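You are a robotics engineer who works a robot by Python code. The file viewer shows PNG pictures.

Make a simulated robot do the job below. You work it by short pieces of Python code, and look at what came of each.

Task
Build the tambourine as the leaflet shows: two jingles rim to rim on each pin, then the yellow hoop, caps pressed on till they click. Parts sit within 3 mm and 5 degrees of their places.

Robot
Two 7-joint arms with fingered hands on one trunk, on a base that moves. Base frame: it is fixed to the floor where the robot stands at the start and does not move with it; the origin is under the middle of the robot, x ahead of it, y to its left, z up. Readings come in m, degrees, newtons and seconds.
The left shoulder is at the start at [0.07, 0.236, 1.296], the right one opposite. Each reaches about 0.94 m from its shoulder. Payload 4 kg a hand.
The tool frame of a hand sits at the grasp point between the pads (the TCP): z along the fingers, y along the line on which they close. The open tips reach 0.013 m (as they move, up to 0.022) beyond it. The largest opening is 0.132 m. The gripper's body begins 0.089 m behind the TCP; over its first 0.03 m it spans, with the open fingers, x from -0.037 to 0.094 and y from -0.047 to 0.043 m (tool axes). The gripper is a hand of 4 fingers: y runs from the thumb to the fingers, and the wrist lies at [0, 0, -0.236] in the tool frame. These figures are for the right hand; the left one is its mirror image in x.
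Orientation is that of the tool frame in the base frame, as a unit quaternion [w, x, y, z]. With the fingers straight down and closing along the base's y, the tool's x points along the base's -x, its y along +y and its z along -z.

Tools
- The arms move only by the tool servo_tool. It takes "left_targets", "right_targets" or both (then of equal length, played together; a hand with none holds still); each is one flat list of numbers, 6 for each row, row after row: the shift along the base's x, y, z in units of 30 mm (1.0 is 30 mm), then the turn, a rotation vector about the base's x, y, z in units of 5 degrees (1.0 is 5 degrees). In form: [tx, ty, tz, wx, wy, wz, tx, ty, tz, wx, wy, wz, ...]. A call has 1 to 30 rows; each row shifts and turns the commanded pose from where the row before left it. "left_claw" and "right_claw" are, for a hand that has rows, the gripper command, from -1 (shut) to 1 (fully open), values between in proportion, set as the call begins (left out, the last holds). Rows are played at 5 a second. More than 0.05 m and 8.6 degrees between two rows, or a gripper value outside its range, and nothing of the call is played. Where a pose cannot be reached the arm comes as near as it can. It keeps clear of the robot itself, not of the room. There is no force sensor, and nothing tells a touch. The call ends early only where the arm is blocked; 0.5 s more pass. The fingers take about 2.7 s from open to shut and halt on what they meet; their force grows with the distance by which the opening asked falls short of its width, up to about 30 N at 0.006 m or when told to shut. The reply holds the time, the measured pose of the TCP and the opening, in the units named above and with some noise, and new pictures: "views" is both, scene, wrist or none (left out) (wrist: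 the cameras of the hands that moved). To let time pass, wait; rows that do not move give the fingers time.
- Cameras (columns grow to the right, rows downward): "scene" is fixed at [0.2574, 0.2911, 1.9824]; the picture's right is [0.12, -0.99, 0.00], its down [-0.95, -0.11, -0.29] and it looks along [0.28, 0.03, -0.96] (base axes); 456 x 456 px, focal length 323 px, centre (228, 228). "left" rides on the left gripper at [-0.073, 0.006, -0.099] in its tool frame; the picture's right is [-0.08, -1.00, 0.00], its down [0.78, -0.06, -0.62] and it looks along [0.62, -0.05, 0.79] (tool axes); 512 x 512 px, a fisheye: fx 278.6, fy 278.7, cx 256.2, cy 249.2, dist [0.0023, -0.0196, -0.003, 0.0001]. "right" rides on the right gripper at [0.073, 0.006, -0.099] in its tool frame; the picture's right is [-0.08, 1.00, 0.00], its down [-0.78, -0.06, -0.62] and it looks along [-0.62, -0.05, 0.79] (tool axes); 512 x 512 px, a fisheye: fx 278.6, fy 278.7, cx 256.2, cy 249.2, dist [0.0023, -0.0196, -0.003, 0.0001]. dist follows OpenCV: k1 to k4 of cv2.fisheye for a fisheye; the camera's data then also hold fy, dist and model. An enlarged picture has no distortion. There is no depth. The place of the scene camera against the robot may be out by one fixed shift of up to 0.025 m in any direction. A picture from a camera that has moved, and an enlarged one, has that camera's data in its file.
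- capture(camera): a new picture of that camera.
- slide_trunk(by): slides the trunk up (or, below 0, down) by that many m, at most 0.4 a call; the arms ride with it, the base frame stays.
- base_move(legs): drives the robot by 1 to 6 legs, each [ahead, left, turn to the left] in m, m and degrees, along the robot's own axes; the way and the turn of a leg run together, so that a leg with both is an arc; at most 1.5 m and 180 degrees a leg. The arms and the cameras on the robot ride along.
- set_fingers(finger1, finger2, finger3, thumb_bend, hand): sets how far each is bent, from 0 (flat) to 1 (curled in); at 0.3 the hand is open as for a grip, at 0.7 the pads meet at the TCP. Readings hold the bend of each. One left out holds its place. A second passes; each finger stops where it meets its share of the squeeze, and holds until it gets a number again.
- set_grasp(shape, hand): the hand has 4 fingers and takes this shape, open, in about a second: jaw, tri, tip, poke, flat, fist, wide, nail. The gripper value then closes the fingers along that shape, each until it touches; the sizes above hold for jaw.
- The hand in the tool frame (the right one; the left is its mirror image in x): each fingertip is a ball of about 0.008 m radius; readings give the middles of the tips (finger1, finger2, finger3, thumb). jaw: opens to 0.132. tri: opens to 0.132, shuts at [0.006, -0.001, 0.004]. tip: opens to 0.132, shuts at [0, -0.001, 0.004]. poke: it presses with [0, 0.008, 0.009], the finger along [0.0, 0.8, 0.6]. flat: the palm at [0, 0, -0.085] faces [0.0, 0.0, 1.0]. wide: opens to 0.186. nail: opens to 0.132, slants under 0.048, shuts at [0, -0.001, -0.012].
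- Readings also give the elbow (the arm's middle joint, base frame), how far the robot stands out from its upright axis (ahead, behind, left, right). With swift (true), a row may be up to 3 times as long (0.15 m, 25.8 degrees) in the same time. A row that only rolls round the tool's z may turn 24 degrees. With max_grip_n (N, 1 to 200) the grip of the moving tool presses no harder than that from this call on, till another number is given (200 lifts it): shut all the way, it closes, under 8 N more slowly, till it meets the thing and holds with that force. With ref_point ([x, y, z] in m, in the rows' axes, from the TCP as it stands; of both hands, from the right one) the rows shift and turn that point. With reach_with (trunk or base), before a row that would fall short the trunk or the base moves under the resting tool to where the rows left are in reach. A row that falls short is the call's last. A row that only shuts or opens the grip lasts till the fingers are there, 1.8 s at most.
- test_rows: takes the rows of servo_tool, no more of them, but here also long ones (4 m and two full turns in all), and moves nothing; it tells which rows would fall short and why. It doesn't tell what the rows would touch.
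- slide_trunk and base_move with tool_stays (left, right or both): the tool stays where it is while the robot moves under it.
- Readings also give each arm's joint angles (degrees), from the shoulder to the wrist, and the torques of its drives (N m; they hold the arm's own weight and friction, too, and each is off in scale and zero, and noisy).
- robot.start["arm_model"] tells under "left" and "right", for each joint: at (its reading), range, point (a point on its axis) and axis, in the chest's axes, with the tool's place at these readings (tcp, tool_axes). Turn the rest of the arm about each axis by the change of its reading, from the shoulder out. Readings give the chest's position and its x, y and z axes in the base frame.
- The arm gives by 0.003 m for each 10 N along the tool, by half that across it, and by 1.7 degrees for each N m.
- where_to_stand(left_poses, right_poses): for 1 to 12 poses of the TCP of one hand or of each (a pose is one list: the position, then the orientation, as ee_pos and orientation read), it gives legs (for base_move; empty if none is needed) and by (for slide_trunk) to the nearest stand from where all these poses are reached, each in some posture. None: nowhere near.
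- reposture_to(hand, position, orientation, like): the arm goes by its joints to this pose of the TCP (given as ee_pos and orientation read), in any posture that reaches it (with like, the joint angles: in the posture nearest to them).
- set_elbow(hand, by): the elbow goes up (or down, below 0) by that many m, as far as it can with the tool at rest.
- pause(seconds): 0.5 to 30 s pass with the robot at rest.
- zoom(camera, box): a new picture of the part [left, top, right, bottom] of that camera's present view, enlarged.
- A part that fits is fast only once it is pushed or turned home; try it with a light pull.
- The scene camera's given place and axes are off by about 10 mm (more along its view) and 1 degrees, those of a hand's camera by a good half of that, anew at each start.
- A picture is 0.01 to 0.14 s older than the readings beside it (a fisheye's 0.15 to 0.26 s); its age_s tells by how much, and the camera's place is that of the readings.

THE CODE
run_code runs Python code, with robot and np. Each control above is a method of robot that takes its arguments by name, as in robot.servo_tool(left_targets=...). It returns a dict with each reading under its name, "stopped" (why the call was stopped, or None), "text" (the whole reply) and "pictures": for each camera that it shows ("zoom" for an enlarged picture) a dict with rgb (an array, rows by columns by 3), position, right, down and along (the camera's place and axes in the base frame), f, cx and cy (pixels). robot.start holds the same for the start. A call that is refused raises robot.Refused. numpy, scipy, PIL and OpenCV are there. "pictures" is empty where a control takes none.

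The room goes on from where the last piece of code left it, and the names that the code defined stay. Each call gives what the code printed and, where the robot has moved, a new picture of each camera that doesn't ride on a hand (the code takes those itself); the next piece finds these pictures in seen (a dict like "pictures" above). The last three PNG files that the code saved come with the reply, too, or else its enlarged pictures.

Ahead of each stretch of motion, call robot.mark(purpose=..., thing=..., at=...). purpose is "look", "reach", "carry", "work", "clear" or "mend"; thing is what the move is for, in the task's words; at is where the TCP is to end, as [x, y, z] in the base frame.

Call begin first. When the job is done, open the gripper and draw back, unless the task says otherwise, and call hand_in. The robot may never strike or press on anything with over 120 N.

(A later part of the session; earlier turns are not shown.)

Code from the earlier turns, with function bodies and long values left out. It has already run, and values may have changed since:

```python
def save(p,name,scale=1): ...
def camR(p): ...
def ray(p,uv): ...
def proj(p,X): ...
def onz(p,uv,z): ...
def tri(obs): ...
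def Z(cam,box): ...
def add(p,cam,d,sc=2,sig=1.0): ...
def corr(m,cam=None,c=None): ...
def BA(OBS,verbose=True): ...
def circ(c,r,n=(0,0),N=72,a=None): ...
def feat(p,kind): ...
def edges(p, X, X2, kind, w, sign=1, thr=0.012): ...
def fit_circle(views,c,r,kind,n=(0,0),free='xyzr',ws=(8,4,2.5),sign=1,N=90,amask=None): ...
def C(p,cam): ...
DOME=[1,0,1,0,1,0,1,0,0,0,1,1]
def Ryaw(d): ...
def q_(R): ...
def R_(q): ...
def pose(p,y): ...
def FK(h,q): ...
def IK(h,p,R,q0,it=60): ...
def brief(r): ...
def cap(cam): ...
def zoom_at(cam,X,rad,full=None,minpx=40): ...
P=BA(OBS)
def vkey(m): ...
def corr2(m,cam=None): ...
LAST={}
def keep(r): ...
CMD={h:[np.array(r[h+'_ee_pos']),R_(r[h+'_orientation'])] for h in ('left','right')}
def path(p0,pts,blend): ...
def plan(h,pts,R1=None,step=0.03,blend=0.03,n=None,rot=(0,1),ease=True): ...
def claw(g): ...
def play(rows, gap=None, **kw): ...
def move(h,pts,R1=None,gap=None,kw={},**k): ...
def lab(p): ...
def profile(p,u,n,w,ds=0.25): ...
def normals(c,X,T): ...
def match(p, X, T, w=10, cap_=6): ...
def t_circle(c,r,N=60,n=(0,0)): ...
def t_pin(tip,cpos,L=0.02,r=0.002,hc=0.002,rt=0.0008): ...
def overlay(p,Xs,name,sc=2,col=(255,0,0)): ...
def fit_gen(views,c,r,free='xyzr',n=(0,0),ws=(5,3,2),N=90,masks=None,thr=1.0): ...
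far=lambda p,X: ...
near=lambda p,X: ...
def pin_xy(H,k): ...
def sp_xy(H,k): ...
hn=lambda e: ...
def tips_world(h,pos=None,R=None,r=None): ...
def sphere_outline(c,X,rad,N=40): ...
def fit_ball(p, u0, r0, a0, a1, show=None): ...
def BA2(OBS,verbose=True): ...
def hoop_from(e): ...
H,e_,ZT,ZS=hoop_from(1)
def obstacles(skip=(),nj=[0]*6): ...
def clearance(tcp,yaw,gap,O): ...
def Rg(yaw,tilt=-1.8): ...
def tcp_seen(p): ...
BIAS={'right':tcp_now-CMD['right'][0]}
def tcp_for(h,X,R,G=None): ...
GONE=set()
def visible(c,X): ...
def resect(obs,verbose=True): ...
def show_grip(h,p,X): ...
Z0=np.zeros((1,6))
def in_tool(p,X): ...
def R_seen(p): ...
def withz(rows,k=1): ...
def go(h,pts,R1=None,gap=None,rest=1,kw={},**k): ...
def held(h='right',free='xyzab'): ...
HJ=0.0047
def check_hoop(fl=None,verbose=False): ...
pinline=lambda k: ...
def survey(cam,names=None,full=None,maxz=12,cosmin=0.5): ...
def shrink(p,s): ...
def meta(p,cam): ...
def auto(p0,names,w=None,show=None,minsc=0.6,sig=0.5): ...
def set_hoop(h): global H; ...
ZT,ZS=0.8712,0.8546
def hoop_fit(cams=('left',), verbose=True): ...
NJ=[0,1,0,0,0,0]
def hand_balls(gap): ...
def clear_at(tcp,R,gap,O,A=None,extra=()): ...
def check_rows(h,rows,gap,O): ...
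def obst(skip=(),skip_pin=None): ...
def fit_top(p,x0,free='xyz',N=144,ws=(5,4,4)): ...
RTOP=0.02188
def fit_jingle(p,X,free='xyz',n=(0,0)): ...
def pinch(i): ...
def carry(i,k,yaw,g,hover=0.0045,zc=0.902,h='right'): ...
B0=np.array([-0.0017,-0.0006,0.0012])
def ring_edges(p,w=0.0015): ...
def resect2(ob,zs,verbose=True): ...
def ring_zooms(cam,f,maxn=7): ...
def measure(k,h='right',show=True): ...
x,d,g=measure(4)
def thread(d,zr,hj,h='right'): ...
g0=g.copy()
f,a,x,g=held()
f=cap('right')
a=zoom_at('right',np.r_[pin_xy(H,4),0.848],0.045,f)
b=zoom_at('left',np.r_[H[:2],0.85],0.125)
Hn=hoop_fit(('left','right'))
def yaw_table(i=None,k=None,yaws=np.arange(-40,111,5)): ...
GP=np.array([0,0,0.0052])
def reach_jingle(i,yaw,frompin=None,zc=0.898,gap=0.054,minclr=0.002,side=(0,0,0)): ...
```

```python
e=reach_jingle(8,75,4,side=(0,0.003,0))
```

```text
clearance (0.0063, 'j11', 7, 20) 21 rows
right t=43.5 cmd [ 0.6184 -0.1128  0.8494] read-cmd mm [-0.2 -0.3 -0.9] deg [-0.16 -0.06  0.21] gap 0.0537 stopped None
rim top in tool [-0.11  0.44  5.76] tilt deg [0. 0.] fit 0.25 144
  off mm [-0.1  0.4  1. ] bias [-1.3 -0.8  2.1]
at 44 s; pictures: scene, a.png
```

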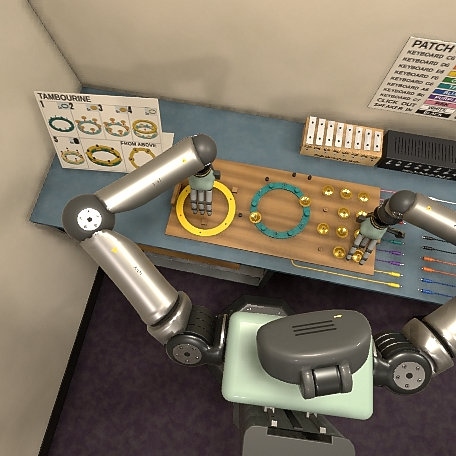

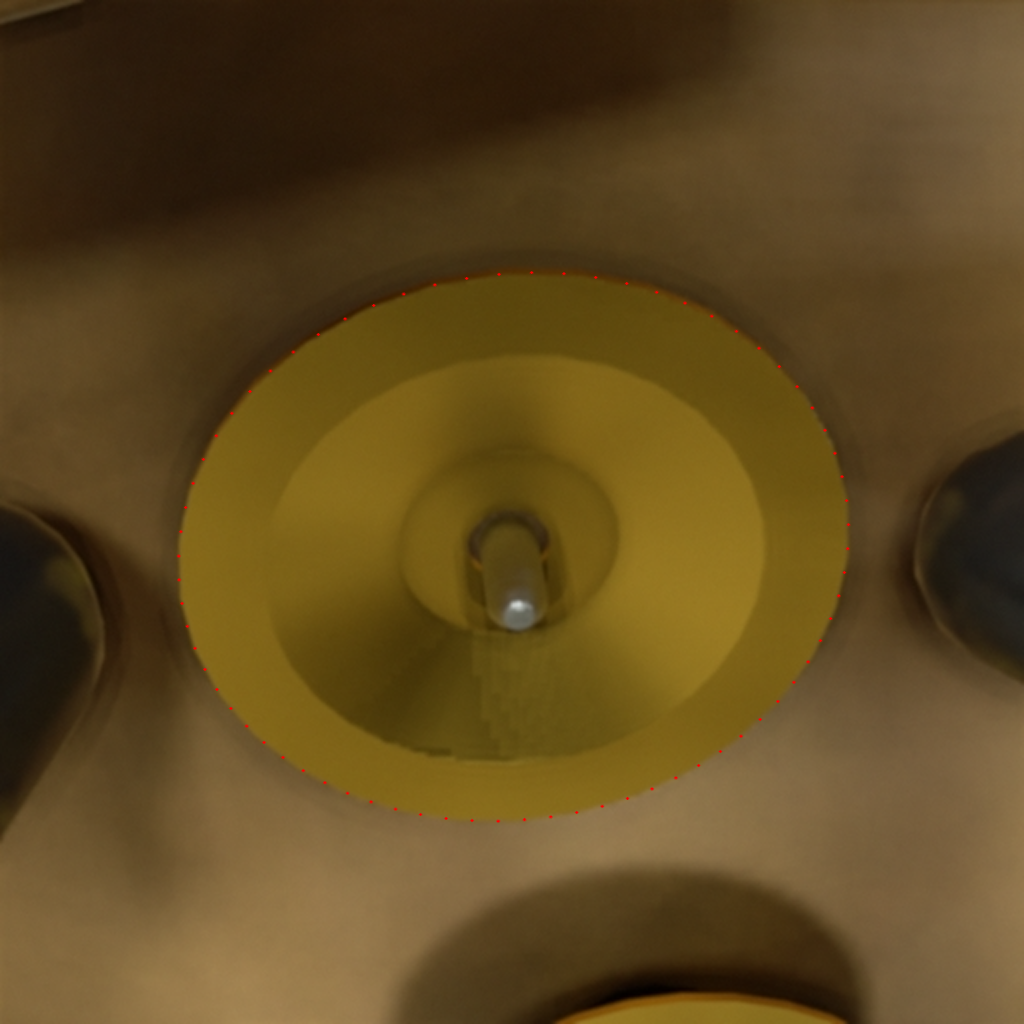

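```python
def pinch(i,e,force=7):
    e=np.array(e)*[abs(e[0])>0.0015,abs(e[1])>0.0015,abs(e[2])>0.0006]
    rows=np.r_[CMD['right'][1].apply(e)/0.03,0,0,0][None]
    r=play({'right':withz(rows,4) if e.any() else Z0},{'right':0.0},max_grip_n=force); GONE.add(i)
    f,a,x,g=held(); assert 0.035<r['right_finger_gap']<0.046 and np.abs(np.degrees(x[4:])).max()<6
    return g
def carry(i,k,yaw,g,hover=0.012,h='right'):
    BIAS[h]=B0.copy(); R=Rg(yaw); hj=0.0008 if DOME[i] else HJ
    T=tcp_for(h,np.r_[pin_xy(H,k),ZT+hj+hover],R,g); p0=CMD[h][0]
    rows=plan(h,[np.r_[p0[:2],0.905],T+[0,0,0.036],T],R,step=0.035,blend=0.018,rot=(0.2,0.8))
    c=check_rows(h,rows,0.040,obst()); print('clearance',c,len(rows),'rows'); assert c[0]>0.002
    robot.mark(purpose='carry',thing=('upper' if DOME[i] else 'lower')+' jingle',at=[*map(float,pin_xy(H,k)),0.851])
    play({h:withz(rows,2)})
    return measure(k)
g=pinch(8,e)
x,d,g=carry(8,5,75,g)
hoop_fit(('left','right'))
```

```text
right t=45.0 cmd [ 0.6184 -0.1127  0.8484] read-cmd mm [-0.5  0.4 -0.3] deg [-0.16 -0.06  0.21] gap 0.0396 stopped None
rim top in tool [ 0.83 -0.45  3.73] tilt deg [-0.2  0.2] fit 0.25 123
clearance (0.0063, 'j11', 7, 0) 17 rows
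right t=49.5 cmd [0.588  0.188  0.8904] read-cmd mm [-0.1  0.   2.1] deg [ 0.09 -0.01  0.21] gap 0.0396 stopped None
rim top in tool [ 0.55 -0.42  3.95] tilt deg [ 0.2 -0.3] fit 0.26 120
  view [ 2.1  1.8  2.  -0.4  1.9 -0.4] {'p0_1': 5.7, 's0_1': 1.8, 's5_1': 1.2, 'p4_1': 1.2, 's1_1': 0.6, 'p2_1': 3.4} edges 183 0.4
  rim - pin tip mm [ 0.14  0.87 18.11] +- [0.1  0.16 0.19] tilt [ 0.3 -0.2] bias [-1.6 -0.   2.8]
hoop shift mm,mrad [ 0.37 -0.79  0.56] +- [0.24 0.33 1.08] [17, 7] cost 13.9
at 50 s; pictures: scene, b.png
```

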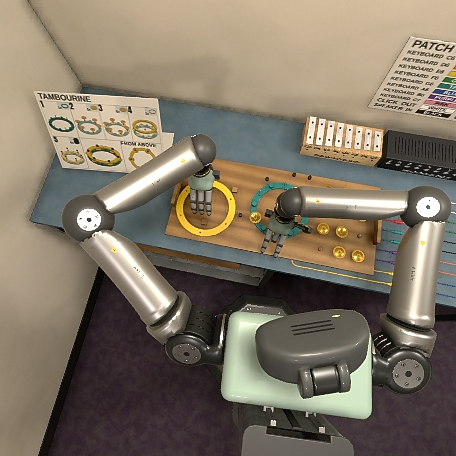

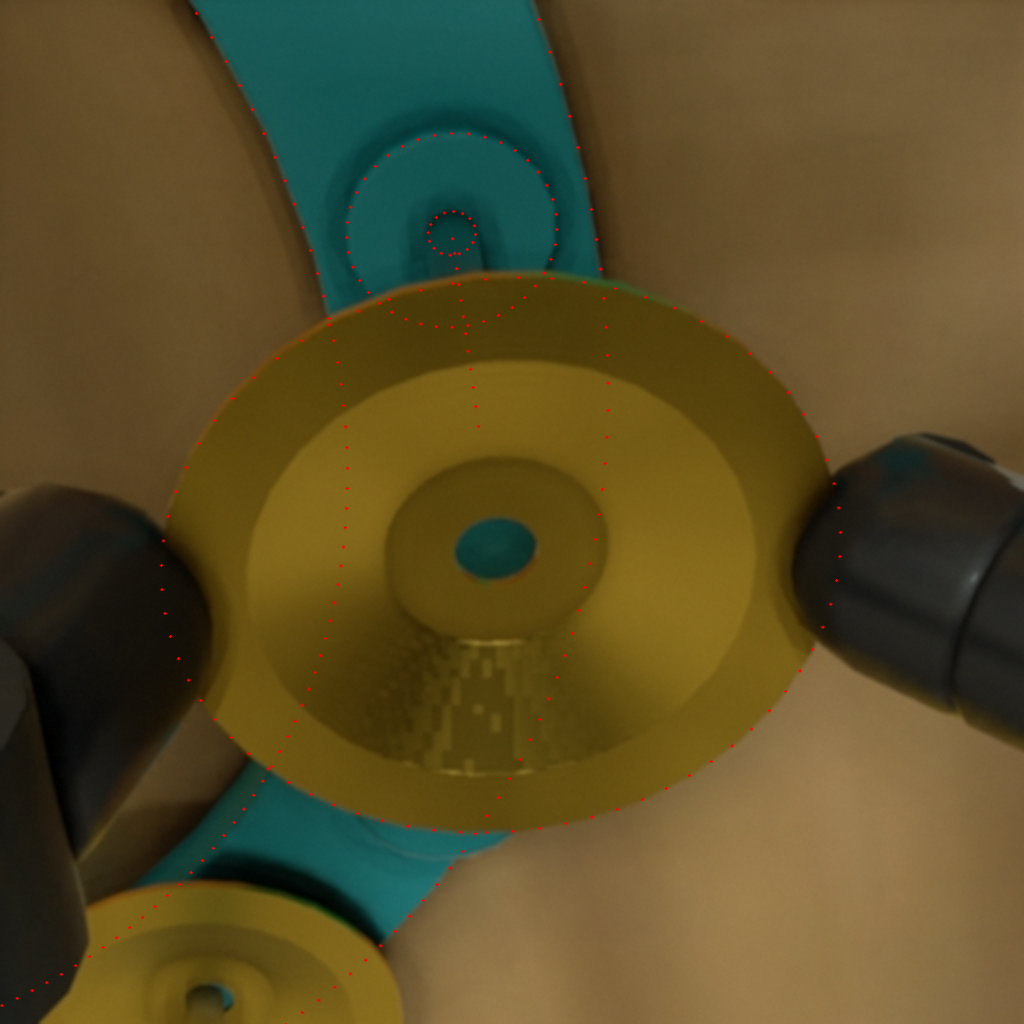

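```python
def approach(k,d,hj,gapz=0.002,h='right'):
    dz=-(d[2]-hj-gapz); w=np.array([0.35,0.35,0.2,0.1]); wl=np.array([0.45,0.4,0.15,0])
    rows=np.c_[-d[0]*wl,-d[1]*wl,dz*w,np.zeros((4,3))]/0.03
    play({h:withz(rows,2)}); return measure(k)
x,d,g=approach(5,d,HJ)
```

```text
right t=50.8 cmd [0.5879 0.1871 0.879 ] read-cmd mm [ 0.1 -0.1  0.9] deg [ 0.09 -0.02  0.3 ] gap 0.0396 stopped None
rim top in tool [ 0.64 -0.48  4.17] tilt deg [ 1.2 -0.5] fit 0.32 120
  view [ 1.7  1.8 -0.   0.3  0.6 -0.3] {'p0_1': 1.7, 's5_1': 0.2, 's4_1': 1.7, 'p4_1': 1.5, 's3_1': 0.5, 'p2_1': 0.3, 's2_1': 0.4} edges 157 0.6
  rim - pin tip mm [ 0.03 -0.95  5.08] +- [0.09 0.13 0.17] tilt [ 1.3 -0.3] bias [-1.6 -0.9  1.4]
at 51 s; pictures: scene, b.png
```

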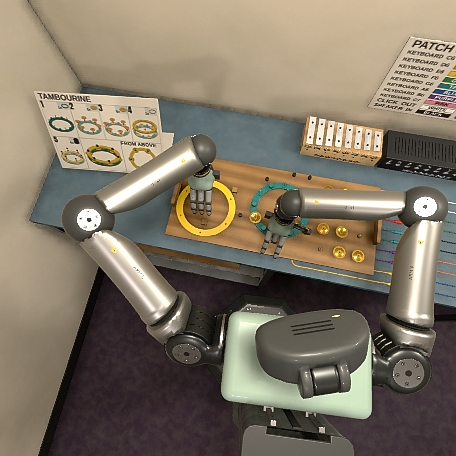

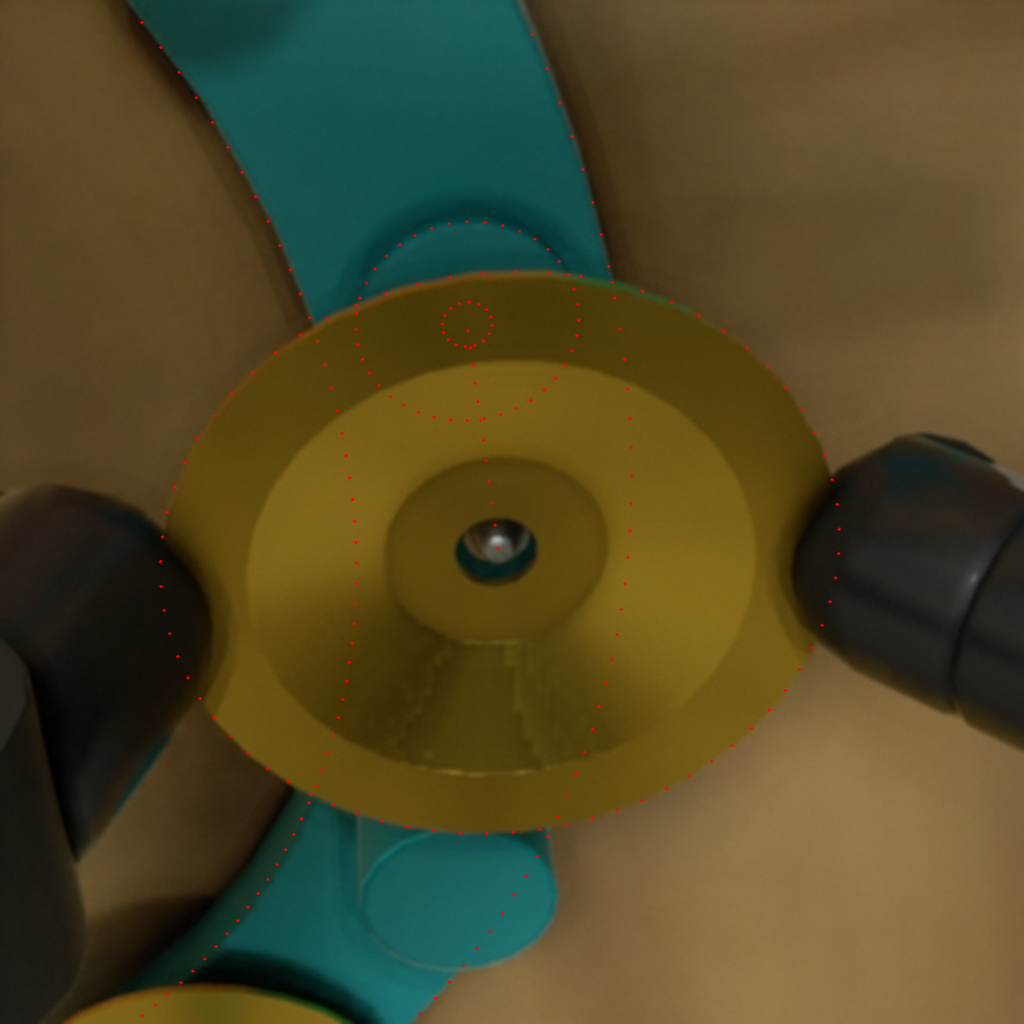

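```python
def thread(d,zr,h='right'):
    rem=-(ZT+d[2]-zr); prof=np.array([0.0015,0.003,0.006,0.008,0.007,0.004,0.0015]); wl=np.array([0.6,0.4,0,0,0,0,0])
    rows=np.c_[-d[0]*wl,-d[1]*wl,prof/prof.sum()*rem,np.zeros((7,3))]/0.03
    return play({h:withz(rows,1)})
g0=g.copy()
r=thread(d*[0.8,0.8,1],0.8465)
f,a,x,g=held(); save(a,'a.png',2); print('slip mm',np.round((g-g0)*1000,1))
```

```text
right t=52.5 cmd [0.5879 0.1879 0.8493] read-cmd mm [-0.6 -1.7 -0.4] deg [ 0.09 -0.02  0.3 ] gap 0.0396 stopped None
rim top in tool [ 0.78 -0.37  3.74] tilt deg [ 1.  -0.4] fit 0.4 114
slip mm [ 0.1  0.1 -0.4]
at 53 s; pictures: scene, a.png
```

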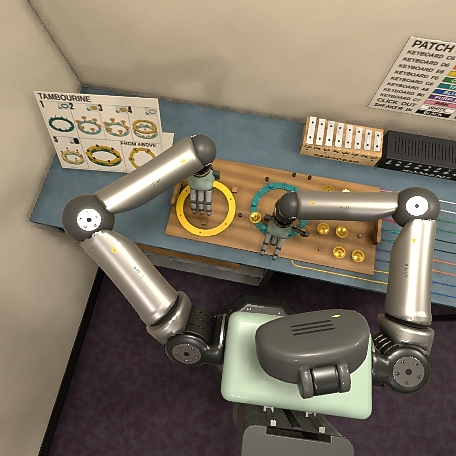

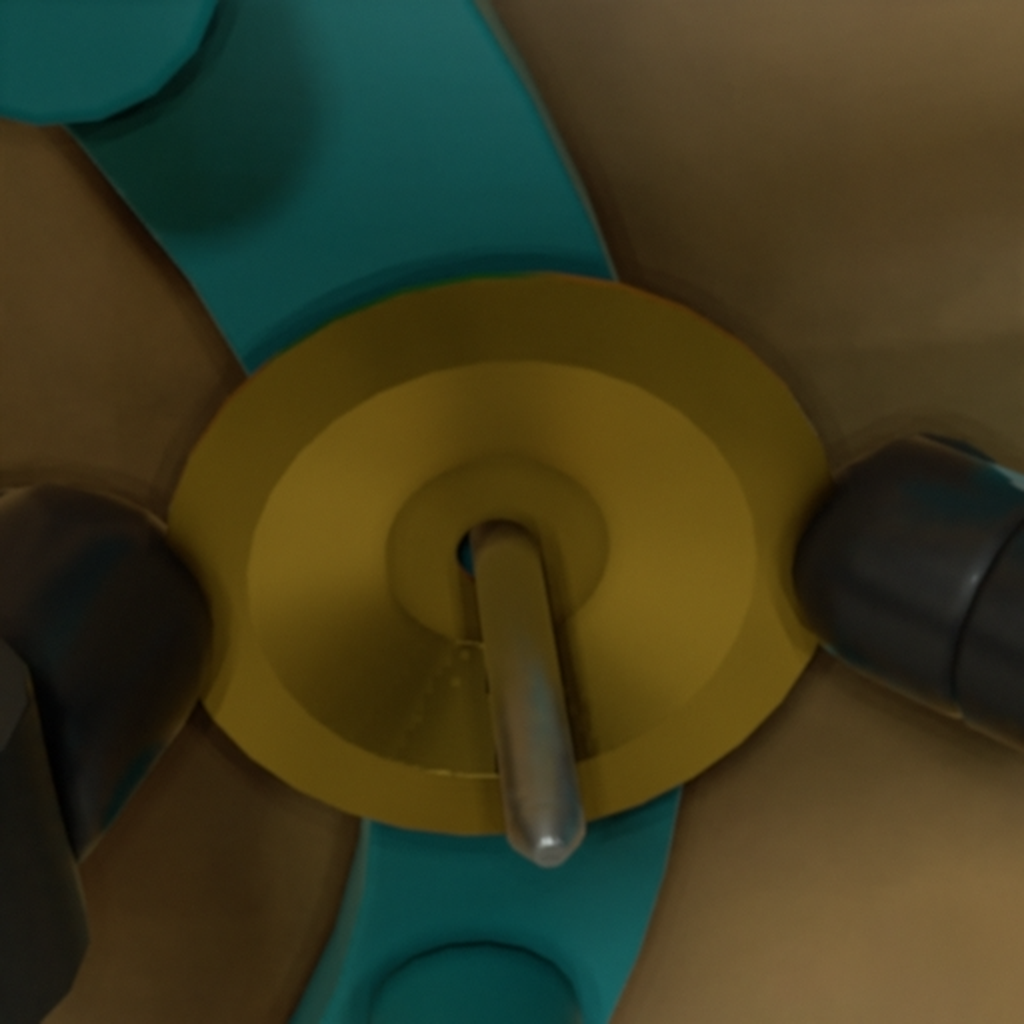

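```python
def release(k):
    robot.mark(purpose='clear',thing='jingle',at=list(map(float,CMD['right'][0]+[0,0,0.045])))
    play({'right':Z0},{'right':0.054}); NJ[k]+=1
    f,a,x,g=held(); overlay(a,[circ(x[:3],RTOP,x[4:])],'c.png')
    set_hoop(hoop_fit(('left','right'))); return g
def reach_jingle(i,yaw,frompin=None,zc=0.898,gap=0.054,minclr=0.002,side=(0,0,0)):
    BIAS['right']=B0.copy(); R=Rg(yaw); T=tcp_for('right',P[f'r{i}'],R,GP); p0=CMD['right'][0]; p1=p0+CMD['right'][1].apply(side)
    rows=plan('right',[np.r_[p1[:2],zc],np.r_[T[:2],zc],T],R,step=0.04,blend=0.014,rot=(0.15,0.82))
    c=check_rows('right',rows,gap-0.001,obst([i],frompin)); print('clearance',c,len(rows),'rows')
    assert c[0]>minclr
    robot.mark(purpose='reach',thing=('upper' if DOME[i] else 'lower')+' jingle',at=list(map(float,T)))
    play({'right':withz(rows,3)},{'right':gap})
    f,a,x,g=held(free='xyz'); e=g+[0,0,0.0004]-GP; print('  off mm',np.round(e*1000,1),'bias',np.round((B0-R.apply(e))*1000,1)); overlay(a,[circ(x[:3],RTOP,x[4:])],'a.png')
    assert np.abs(e).max()<0.004
    return e
def carry(i,k,yaw,g,hover=0.010,h='right'):
    BIAS[h]=B0.copy(); R=Rg(yaw); hj=0.0008 if DOME[i] else HJ
    T=tcp_for(h,np.r_[pin_xy(H,k),ZT+hj+hover],R,g); p0=CMD[h][0]
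    rows=plan(h,[np.r_[p0[:2],0.905],T+[0,0,0.034],T],R,step=0.04,blend=0.018,rot=(0.2,0.8))
    c=check_rows(h,rows,0.040,obst()); print('clearance',c,len(rows),'rows'); assert c[0]>0.002
    robot.mark(purpose='carry',thing=('upper' if DOME[i] else 'lower')+' jingle',at=[*map(float,pin_xy(H,k)),0.851])
    play({h:withz(rows,4)})
    return measure(k)
g=release(5)
e=reach_jingle(5,75,5,side=(0,g[1],0))
g=pinch(5,e)
x,d,g=carry(5,2,78,g)
assert np.abs(d[:2]).max()<0.004
x,d,g=approach(2,d,HJ)
```

```text
right t=54.2 cmd [0.5879 0.1879 0.8493] read-cmd mm [-0.5 -1.9 -0.3] deg [ 0.09 -0.02  0.3 ] gap 0.0532 stopped None
rim top in tool [ 0.55 -0.16  4.61] tilt deg [-0. -0.] fit 0.27 138
hoop shift mm,mrad [ 0.48 -0.6   0.37] +- [0.24 0.35 1.15] [14, 6] cost 9.2
clearance (0.0074, 'j2', 4, 15) 16 rows
right t=58.7 cmd [ 0.6939 -0.1191  0.8493] read-cmd mm [ 0.1 -1.2  1. ] deg [ 0.25 -0.04  0.2 ] gap 0.0532 stopped None
rim top in tool [-1.03  0.49  5.85] tilt deg [0. 0.] fit 0.25 144
  off mm [-1.   0.5  1.1] bias [-1.5 -1.7  2.2]
right t=60.2 cmd [ 0.6939 -0.1191  0.8483] read-cmd mm [-1.2 -0.4 -0.5] deg [ 0.09 -0.01  0.21] gap 0.0382 stopped None
rim top in tool [ 0.88 -0.02  3.8 ] tilt deg [-0.1 -0.5] fit 0.25 121
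clearance (0.0083, 'j7', 10, 0) 15 rows
right t=64.9 cmd [0.7842 0.1704 0.8885] read-cmd mm [ 0.2 -1.8  0.4] deg [-0.03 -0.   -0.18] gap 0.0376 stopped None
rim top in tool [0.73 0.21 4.47] tilt deg [ 1.  -1.2] fit 0.27 121
  view [ 1.8 -0.8 -1.7  0.4  1.2 -0.7] {'p1_1': 0.6, 's1_1': 1.3, 'p3_1': 2.2, 's4_1': 0.2} edges 117 0.7
  rim - pin tip mm [ 0.56 -1.13 13.99] +- [0.1  0.16 0.22] tilt [ 1.1 -1.3] bias [-0.9 -1.9  1.1]
right t=66.1 cmd [0.7836 0.1715 0.8812] read-cmd mm [-0.9 -1.3 -0.8] deg [-0.01  0.16 -0.18] gap 0.0376 stopped None
rim top in tool [0.76 0.21 4.43] tilt deg [ 1.2 -1.2] fit 0.27 121
  view [ 1.   0.1 -0.8  0.8 -0.3 -0.2] {'p1_1': 3.1, 's1_1': 0.6, 's2_1': 0.2, 'p3_1': 1.2} edges 97 0.5
  rim - pin tip mm [-0.15 -0.08  6.22] +- [0.09 0.16 0.22] tilt [ 1.2 -1.2] bias [-1.1 -2.   0.6]
at 66 s; pictures: scene, c.png, a.png, b.png
```

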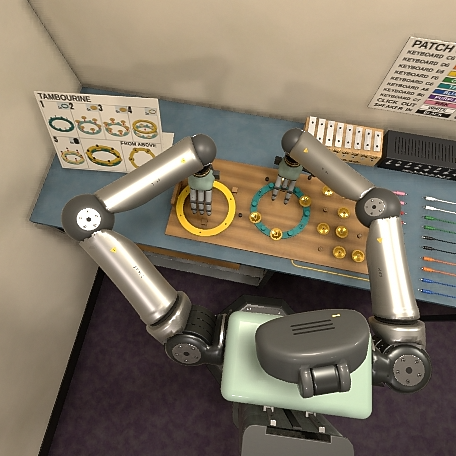

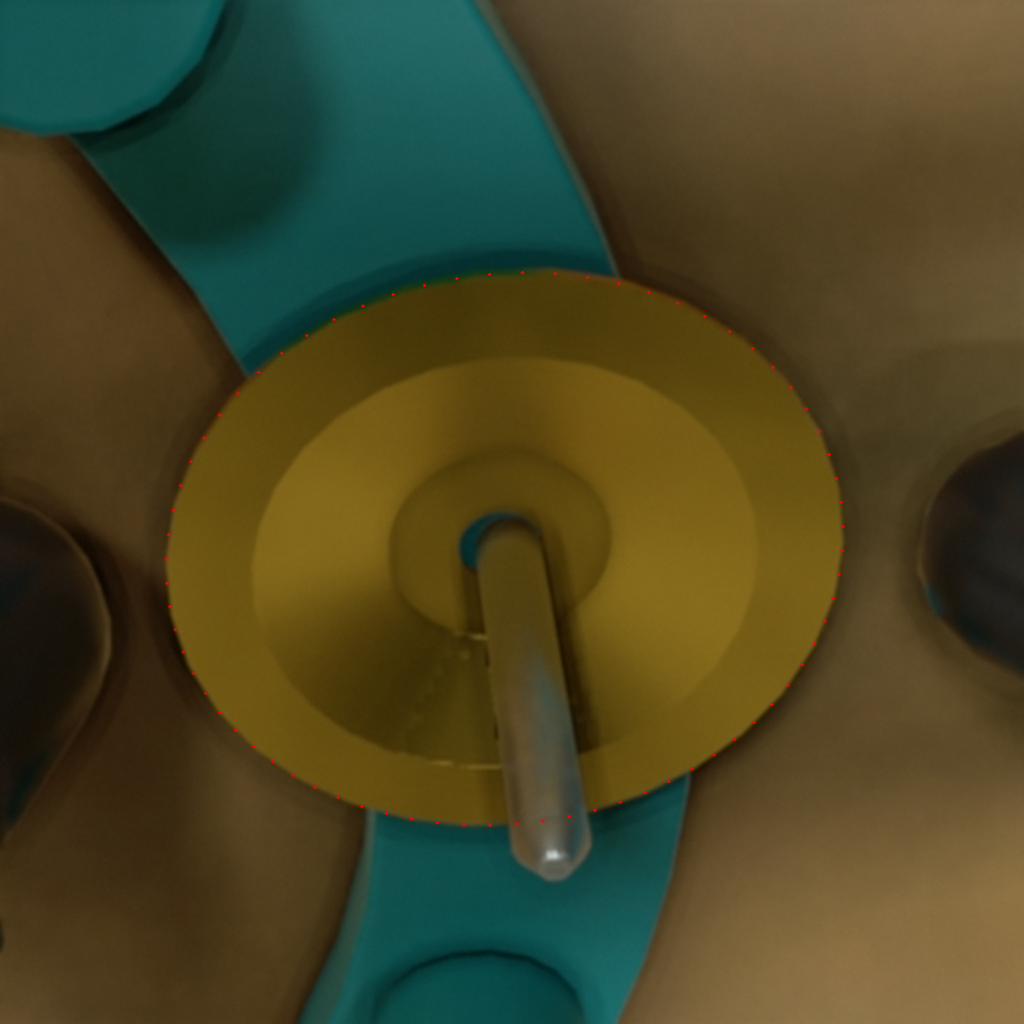

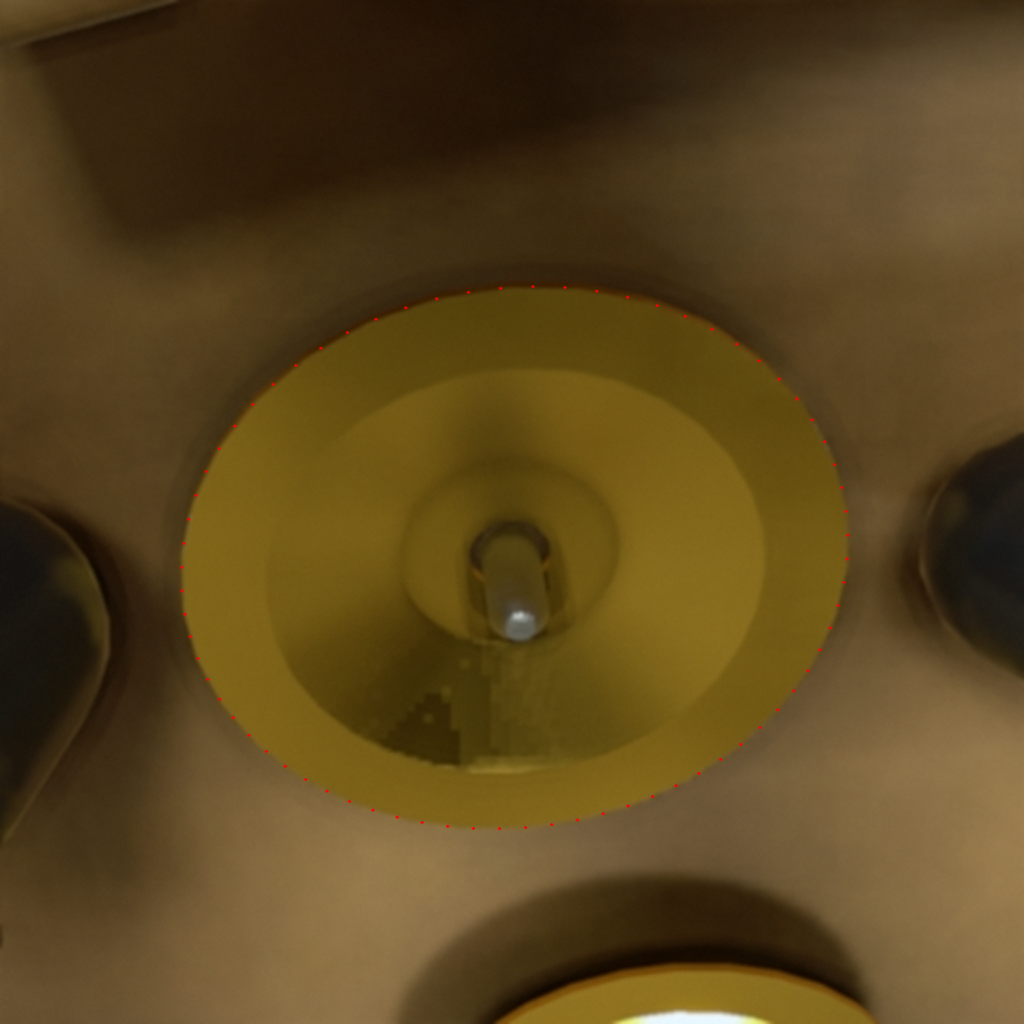

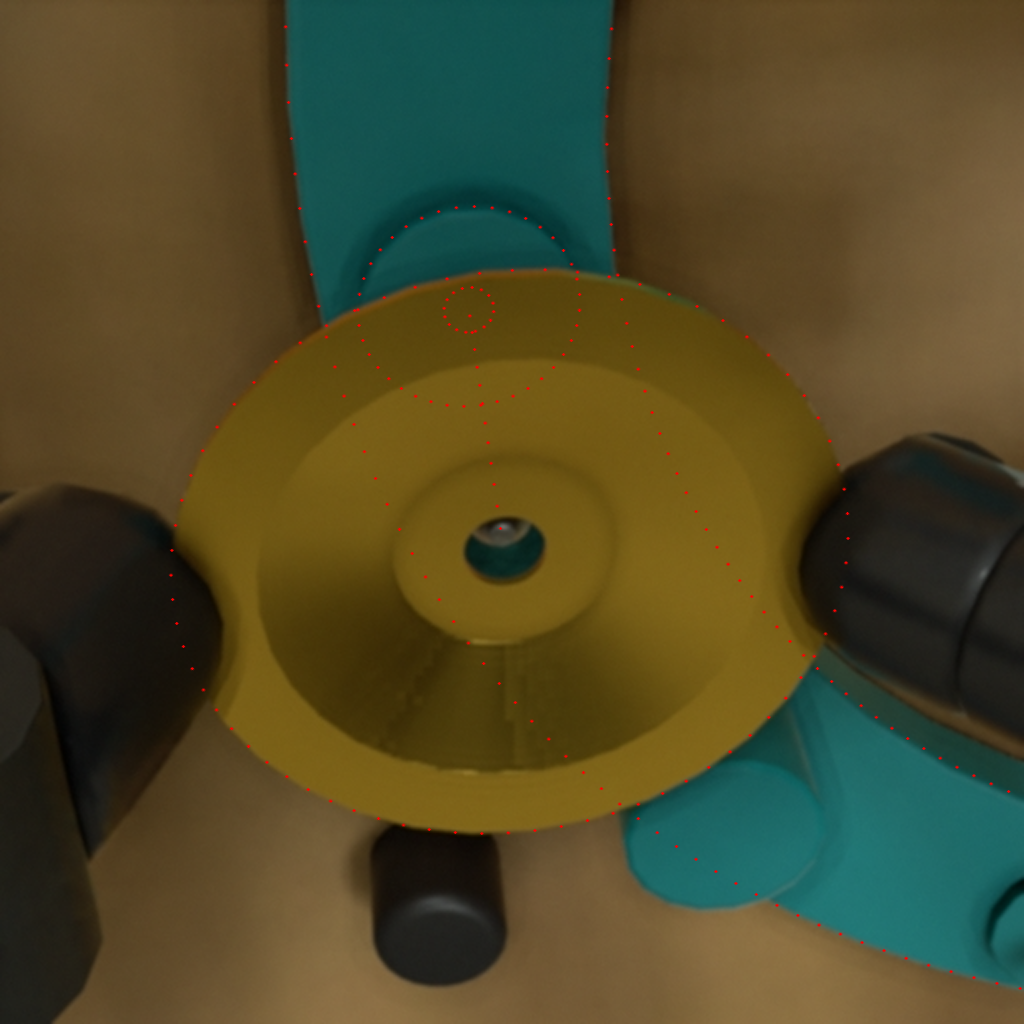

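```python
def place(k,d,g0,zr):
    assert np.hypot(*d[:2])<0.0014
    r=thread(d*[0.8,0.8,1],zr); f,a,x,g=held(); print('  slip mm',np.round((g-g0)*1000,1))
    if np.abs(g-g0).max()>0.002 or r['right_finger_gap']<0.035: save(a,'a.png',2); raise SystemExit('slipped')
    return release(k)
g=place(2,d,g,0.8465)
yaw_table(7,0); yaw_table(1,3)
```

```text
right t=67.8 cmd [0.7837 0.1716 0.8503] read-cmd mm [-0.2 -0.7 -1.9] deg [-0.03 -0.   -0.18] gap 0.0376 stopped None
rim top in tool [1.04 0.23 3.87] tilt deg [ 0.  -1.2] fit 0.26 113
  slip mm [ 0.3  0.  -0.6]
right t=69.2 cmd [0.7837 0.1716 0.8503] read-cmd mm [-0.3 -0.6 -1.8] deg [-0.01  0.16 -0.18] gap 0.0529 stopped None
rim top in tool [0.99 0.42 5.14] tilt deg [ 0.2 -0.1] fit 0.26 138
hoop shift mm,mrad [-0.21  0.14 -0.32] +- [0.22 0.32 1.14] [17, 2] cost 8.0
j 7 {-40: 3, -35: 6, -30: 6, -25: 4, -20: 3, -15: 2, -10: 1, -5: 1, 0: 1, 5: 2, 10: 3, 15: 4, 20: 6, 25: 6, 30: 3, 35: 5, 40: 11, 45: 15, 50: 8, 55: 4, 60: 4, 65: 6, 70: 6, 75: 6, 80: 6, 85: 6, 90: 6, 95: 6, 100: 6, 105: 6, 110: 4}
pin 0 {-40: 17, -35: 17, -30: 16, -25: 15, -20: 13, -15: 11, -10: 10, -5: 9, 0: 7, 5: 0, 10: -8, 15: -4, 20: 0, 25: -4, 30: -6, 35: -7, 40: -8, 45: -7, 50: -6, 55: -4, 60: -6, 65: -8, 70: -8, 75: -8, 80: -6, 85: -4, 90: 0, 95: 2, 100: 4, 105: 6, 110: 8}
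j 1 {-40: 10, -35: 8, -30: 5, -25: 3, -20: 1, -15: -1, -10: -2, -5: -2, 0: -2, 5: -1, 10: 1, 15: 3, 20: 5, 25: 6, 30: 3, 35: 5, 40: 10, 45: 15, 50: 8, 55: 4, 60: 3, 65: 6, 70: 6, 75: 6, 80: 6, 85: 6, 90: 6, 95: 6, 100: 6, 105: 6, 110: 3}
pin 3 {-40: 16, -35: 17, -30: 16, -25: 16, -20: 15, -15: 12, -10: 8, -5: 5, 0: 4, 5: 3, 10: 3, 15: 2, 20: 0, 25: -4, 30: -6, 35: -8, 40: -8, 45: -8, 50: -6, 55: -4, 60: -6, 65: -7, 70: -8, 75: -7, 80: -6, 85: -4, 90: 0, 95: -4, 100: -8, 105: 0, 110: 7}
at 69 s; pictures: scene, c.png
```

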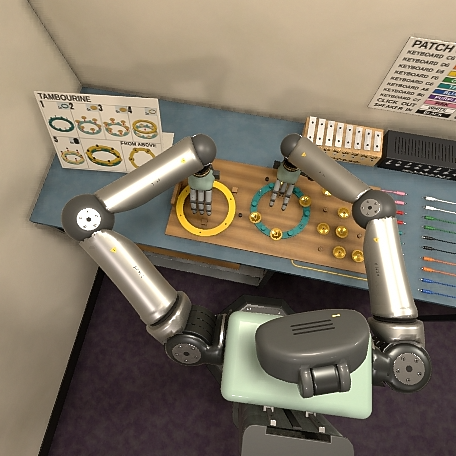

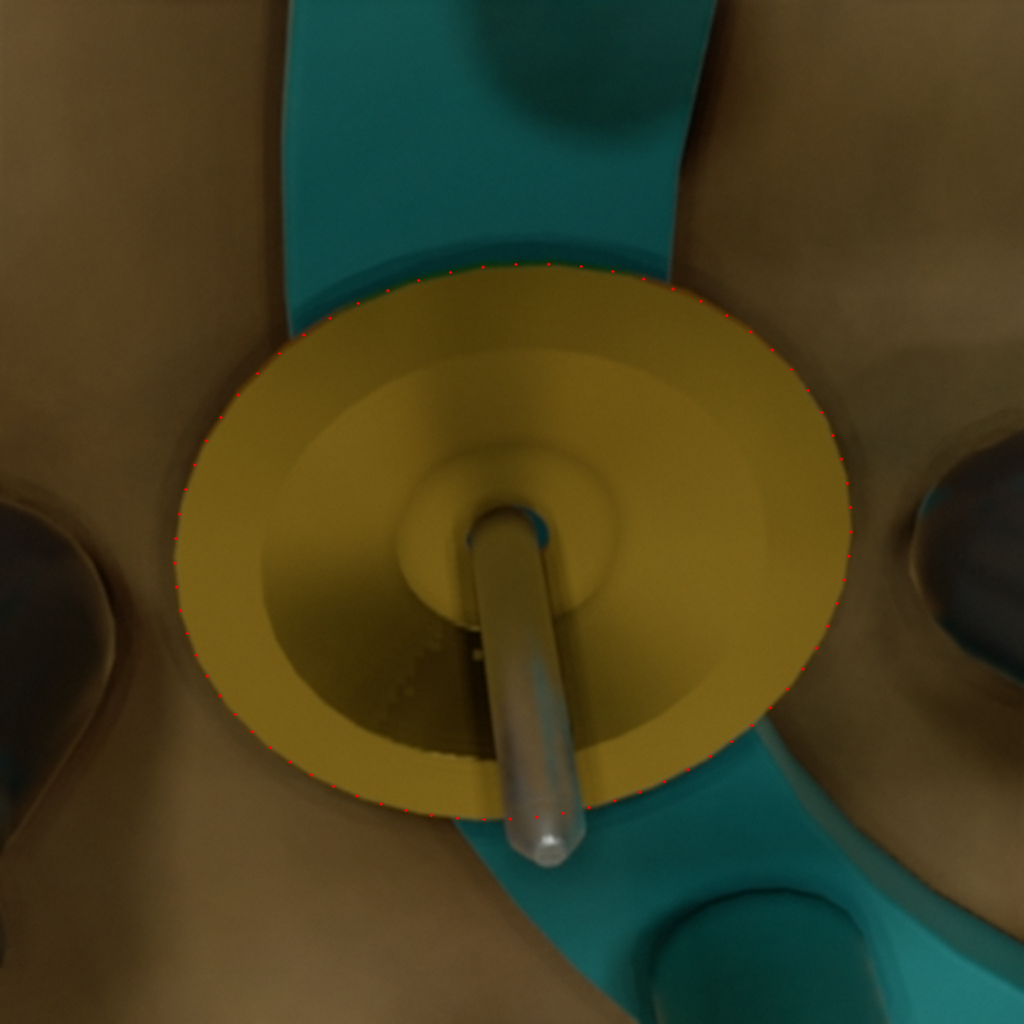

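```python
B0=np.array([-0.0014,-0.0011,0.0016])
def fetch(i,yaw_i,k,yaw_k,frompin,g):
    hj=0.0008 if DOME[i] else HJ
    e=reach_jingle(i,yaw_i,frompin,side=(0,g[1],0)); g=pinch(i,e,6)
    x,d,g=carry(i,k,yaw_k,g); assert np.abs(d[:2]).max()<0.004
    return approach(k,d,hj)
x,d,g=fetch(7,43,0,-15,2,g)
```

```text
clearance (0.015, 'peg', 7, 13) 14 rows
right t=73.5 cmd [ 0.6237 -0.0465  0.849 ] read-cmd mm [-0.4 -2.6 -0.7] deg [-0.12  0.11 -0.08] gap 0.0532 stopped None
rim top in tool [-1.66 -0.07  4.12] tilt deg [0. 0.] fit 0.26 144
  off mm [-1.7 -0.1 -0.7] bias [-2.7 -2.2  0.9]
right t=74.9 cmd [ 0.6249 -0.0453  0.8496] read-cmd mm [-1.1 -0.7 -0.9] deg [-0.12  0.11 -0.08] gap 0.0398 stopped None
rim top in tool [ 1.77 -0.82  4.38] tilt deg [-0.2 -0.3] fit 0.25 125
clearance (0.0142, 'peg', 7, 0) 20 rows
right t=79.8 cmd [0.6315 0.0985 0.8887] read-cmd mm [-1.  -0.8  0.5] deg [ 0.1   0.34 -0.17] gap 0.0326 stopped None
rim top in tool [-8.51  0.7  16.06] tilt deg [-2.9 -6.2] fit 0.49 84
  view [ 1.5 -3.4  1.7 -1.7 -1.7  0.6] {'s5_1': 0.6, 'p5_1': 1.8, 'r6': 1.2, 'p1_1': 1.8, 's1_1': 1.8, 'r10': 0.9, 'r0': 2.7} edges 94 1.3
  rim - pin tip mm [10.06  0.35  2.44] +- [0.09 0.12 0.13] tilt [-2.8 -6.3] bias [-1.7  0.   0.9]
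Traceback (most recent call last):
  File "code60", line 8, in <module>
    x,d,g=fetch(7,43,0,-15,2,g)
          ~~~~~^^^^^^^^^^^^^^^^
  File "code60", line 6, in fetch
    x,d,g=carry(i,k,yaw_k,g); assert np.abs(d[:2]).max()<0.004
                                     ^^^^^^^^^^^^^^^^^^^^^^^^^
AssertionError
at 80 s; pictures: scene, a.png, b.png
```

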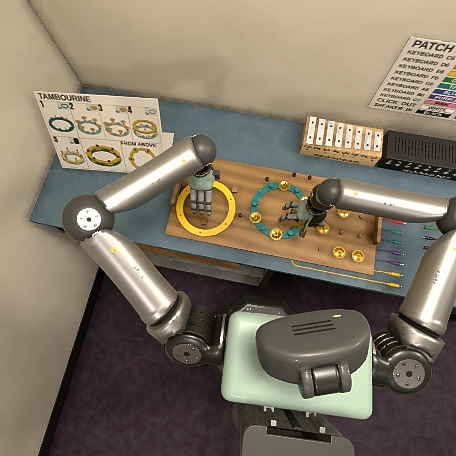

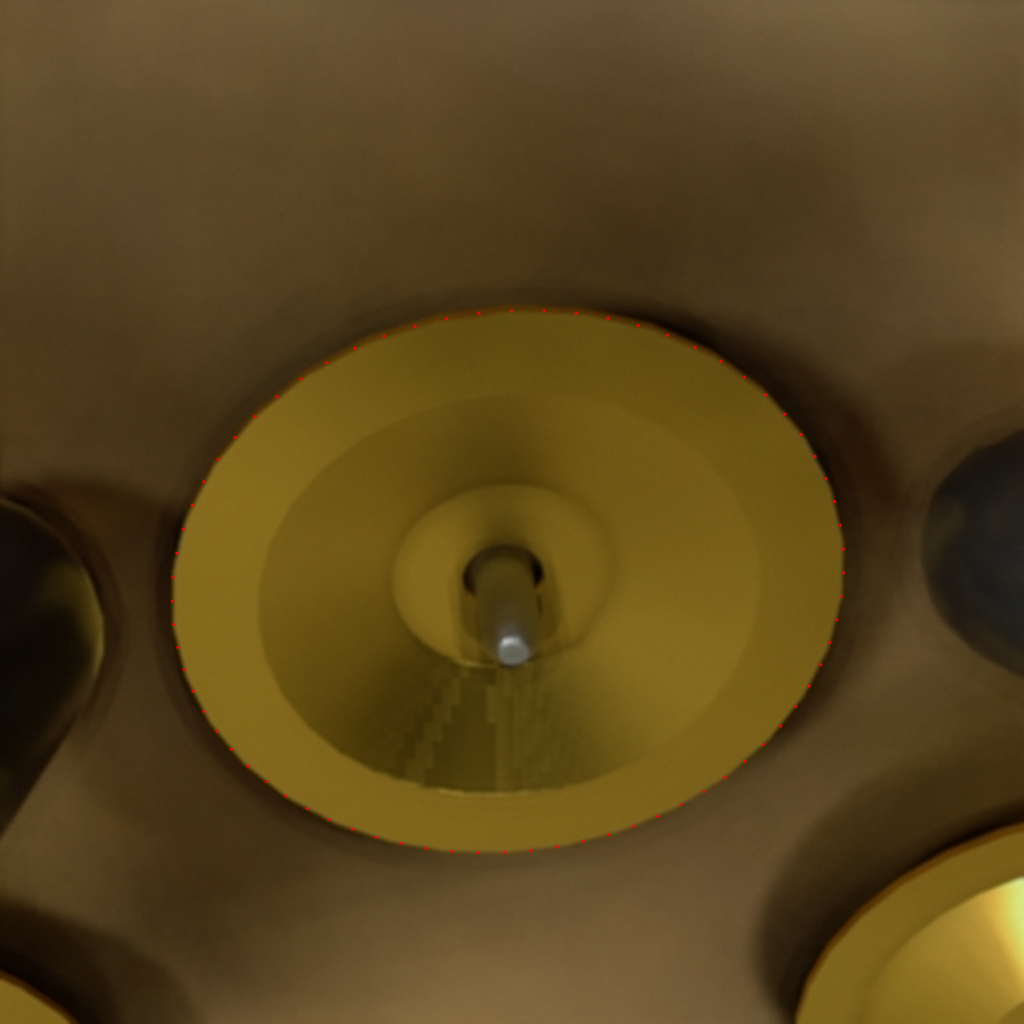

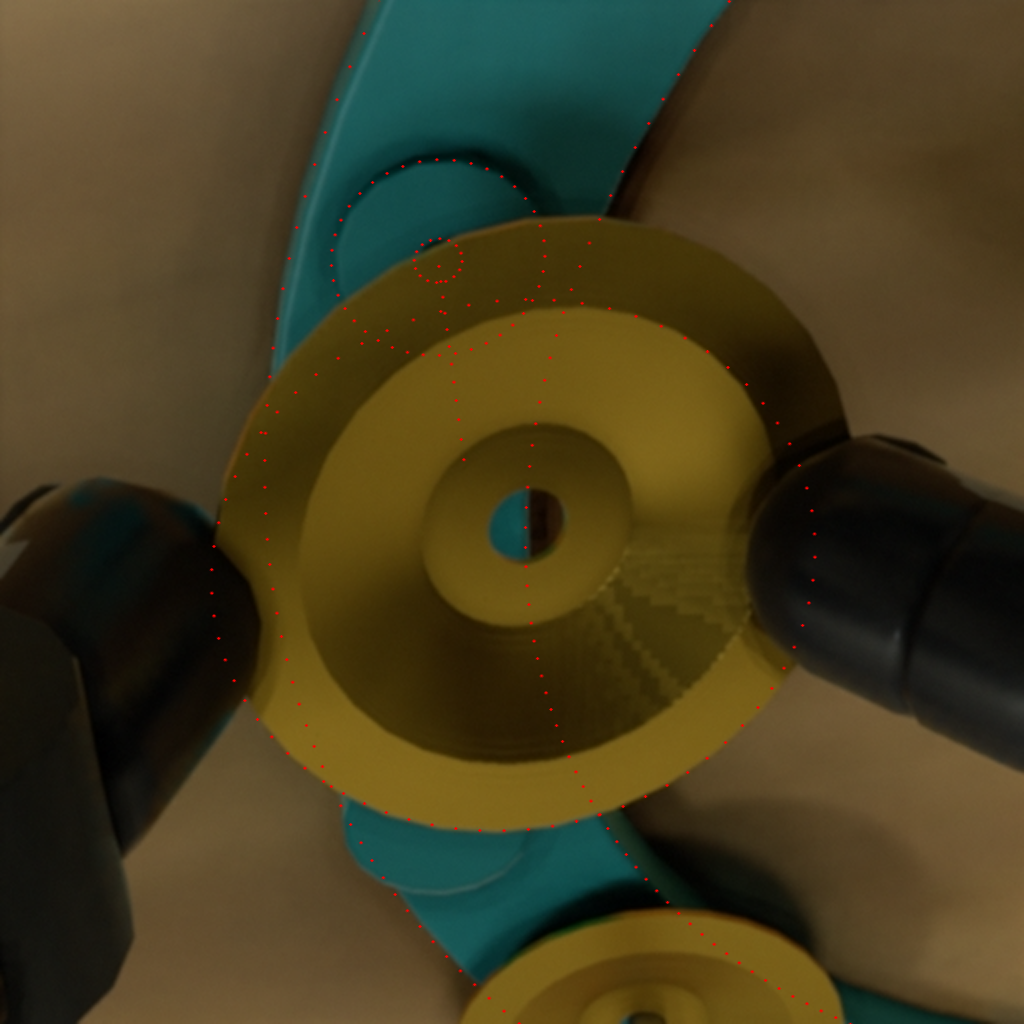

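```python
f=cap('right'); a=zoom_at('right',tcp_seen(f)+R_seen(f).apply([0,0,0.005]),0.032,f); ca=corr2(a)
save(a,'a.png',2)
print(LAST['right_fingertips'],LAST['right_bend'],a['f'],a['cx'],a['cy'])
fl=cap('left'); b=zoom_at('left',tcp_seen(f),0.04,fl); save(b,'b.png',2)
S=zoom_at('scene',tcp_seen(f),0.06); save(S,'c.png',2)
```

```text
[[0.0235, 0.0781, 0.0031], [-0.0001, 0.0235, 0.0051], [-0.0233, 0.0778, 0.0028], [0.0006, -0.0265, 0.0035]] [0.26, 0.61, 0.26, 0.6] 951.6 201.6 326.7
at 80 s; pictures: a.png, b.png, c.png
```

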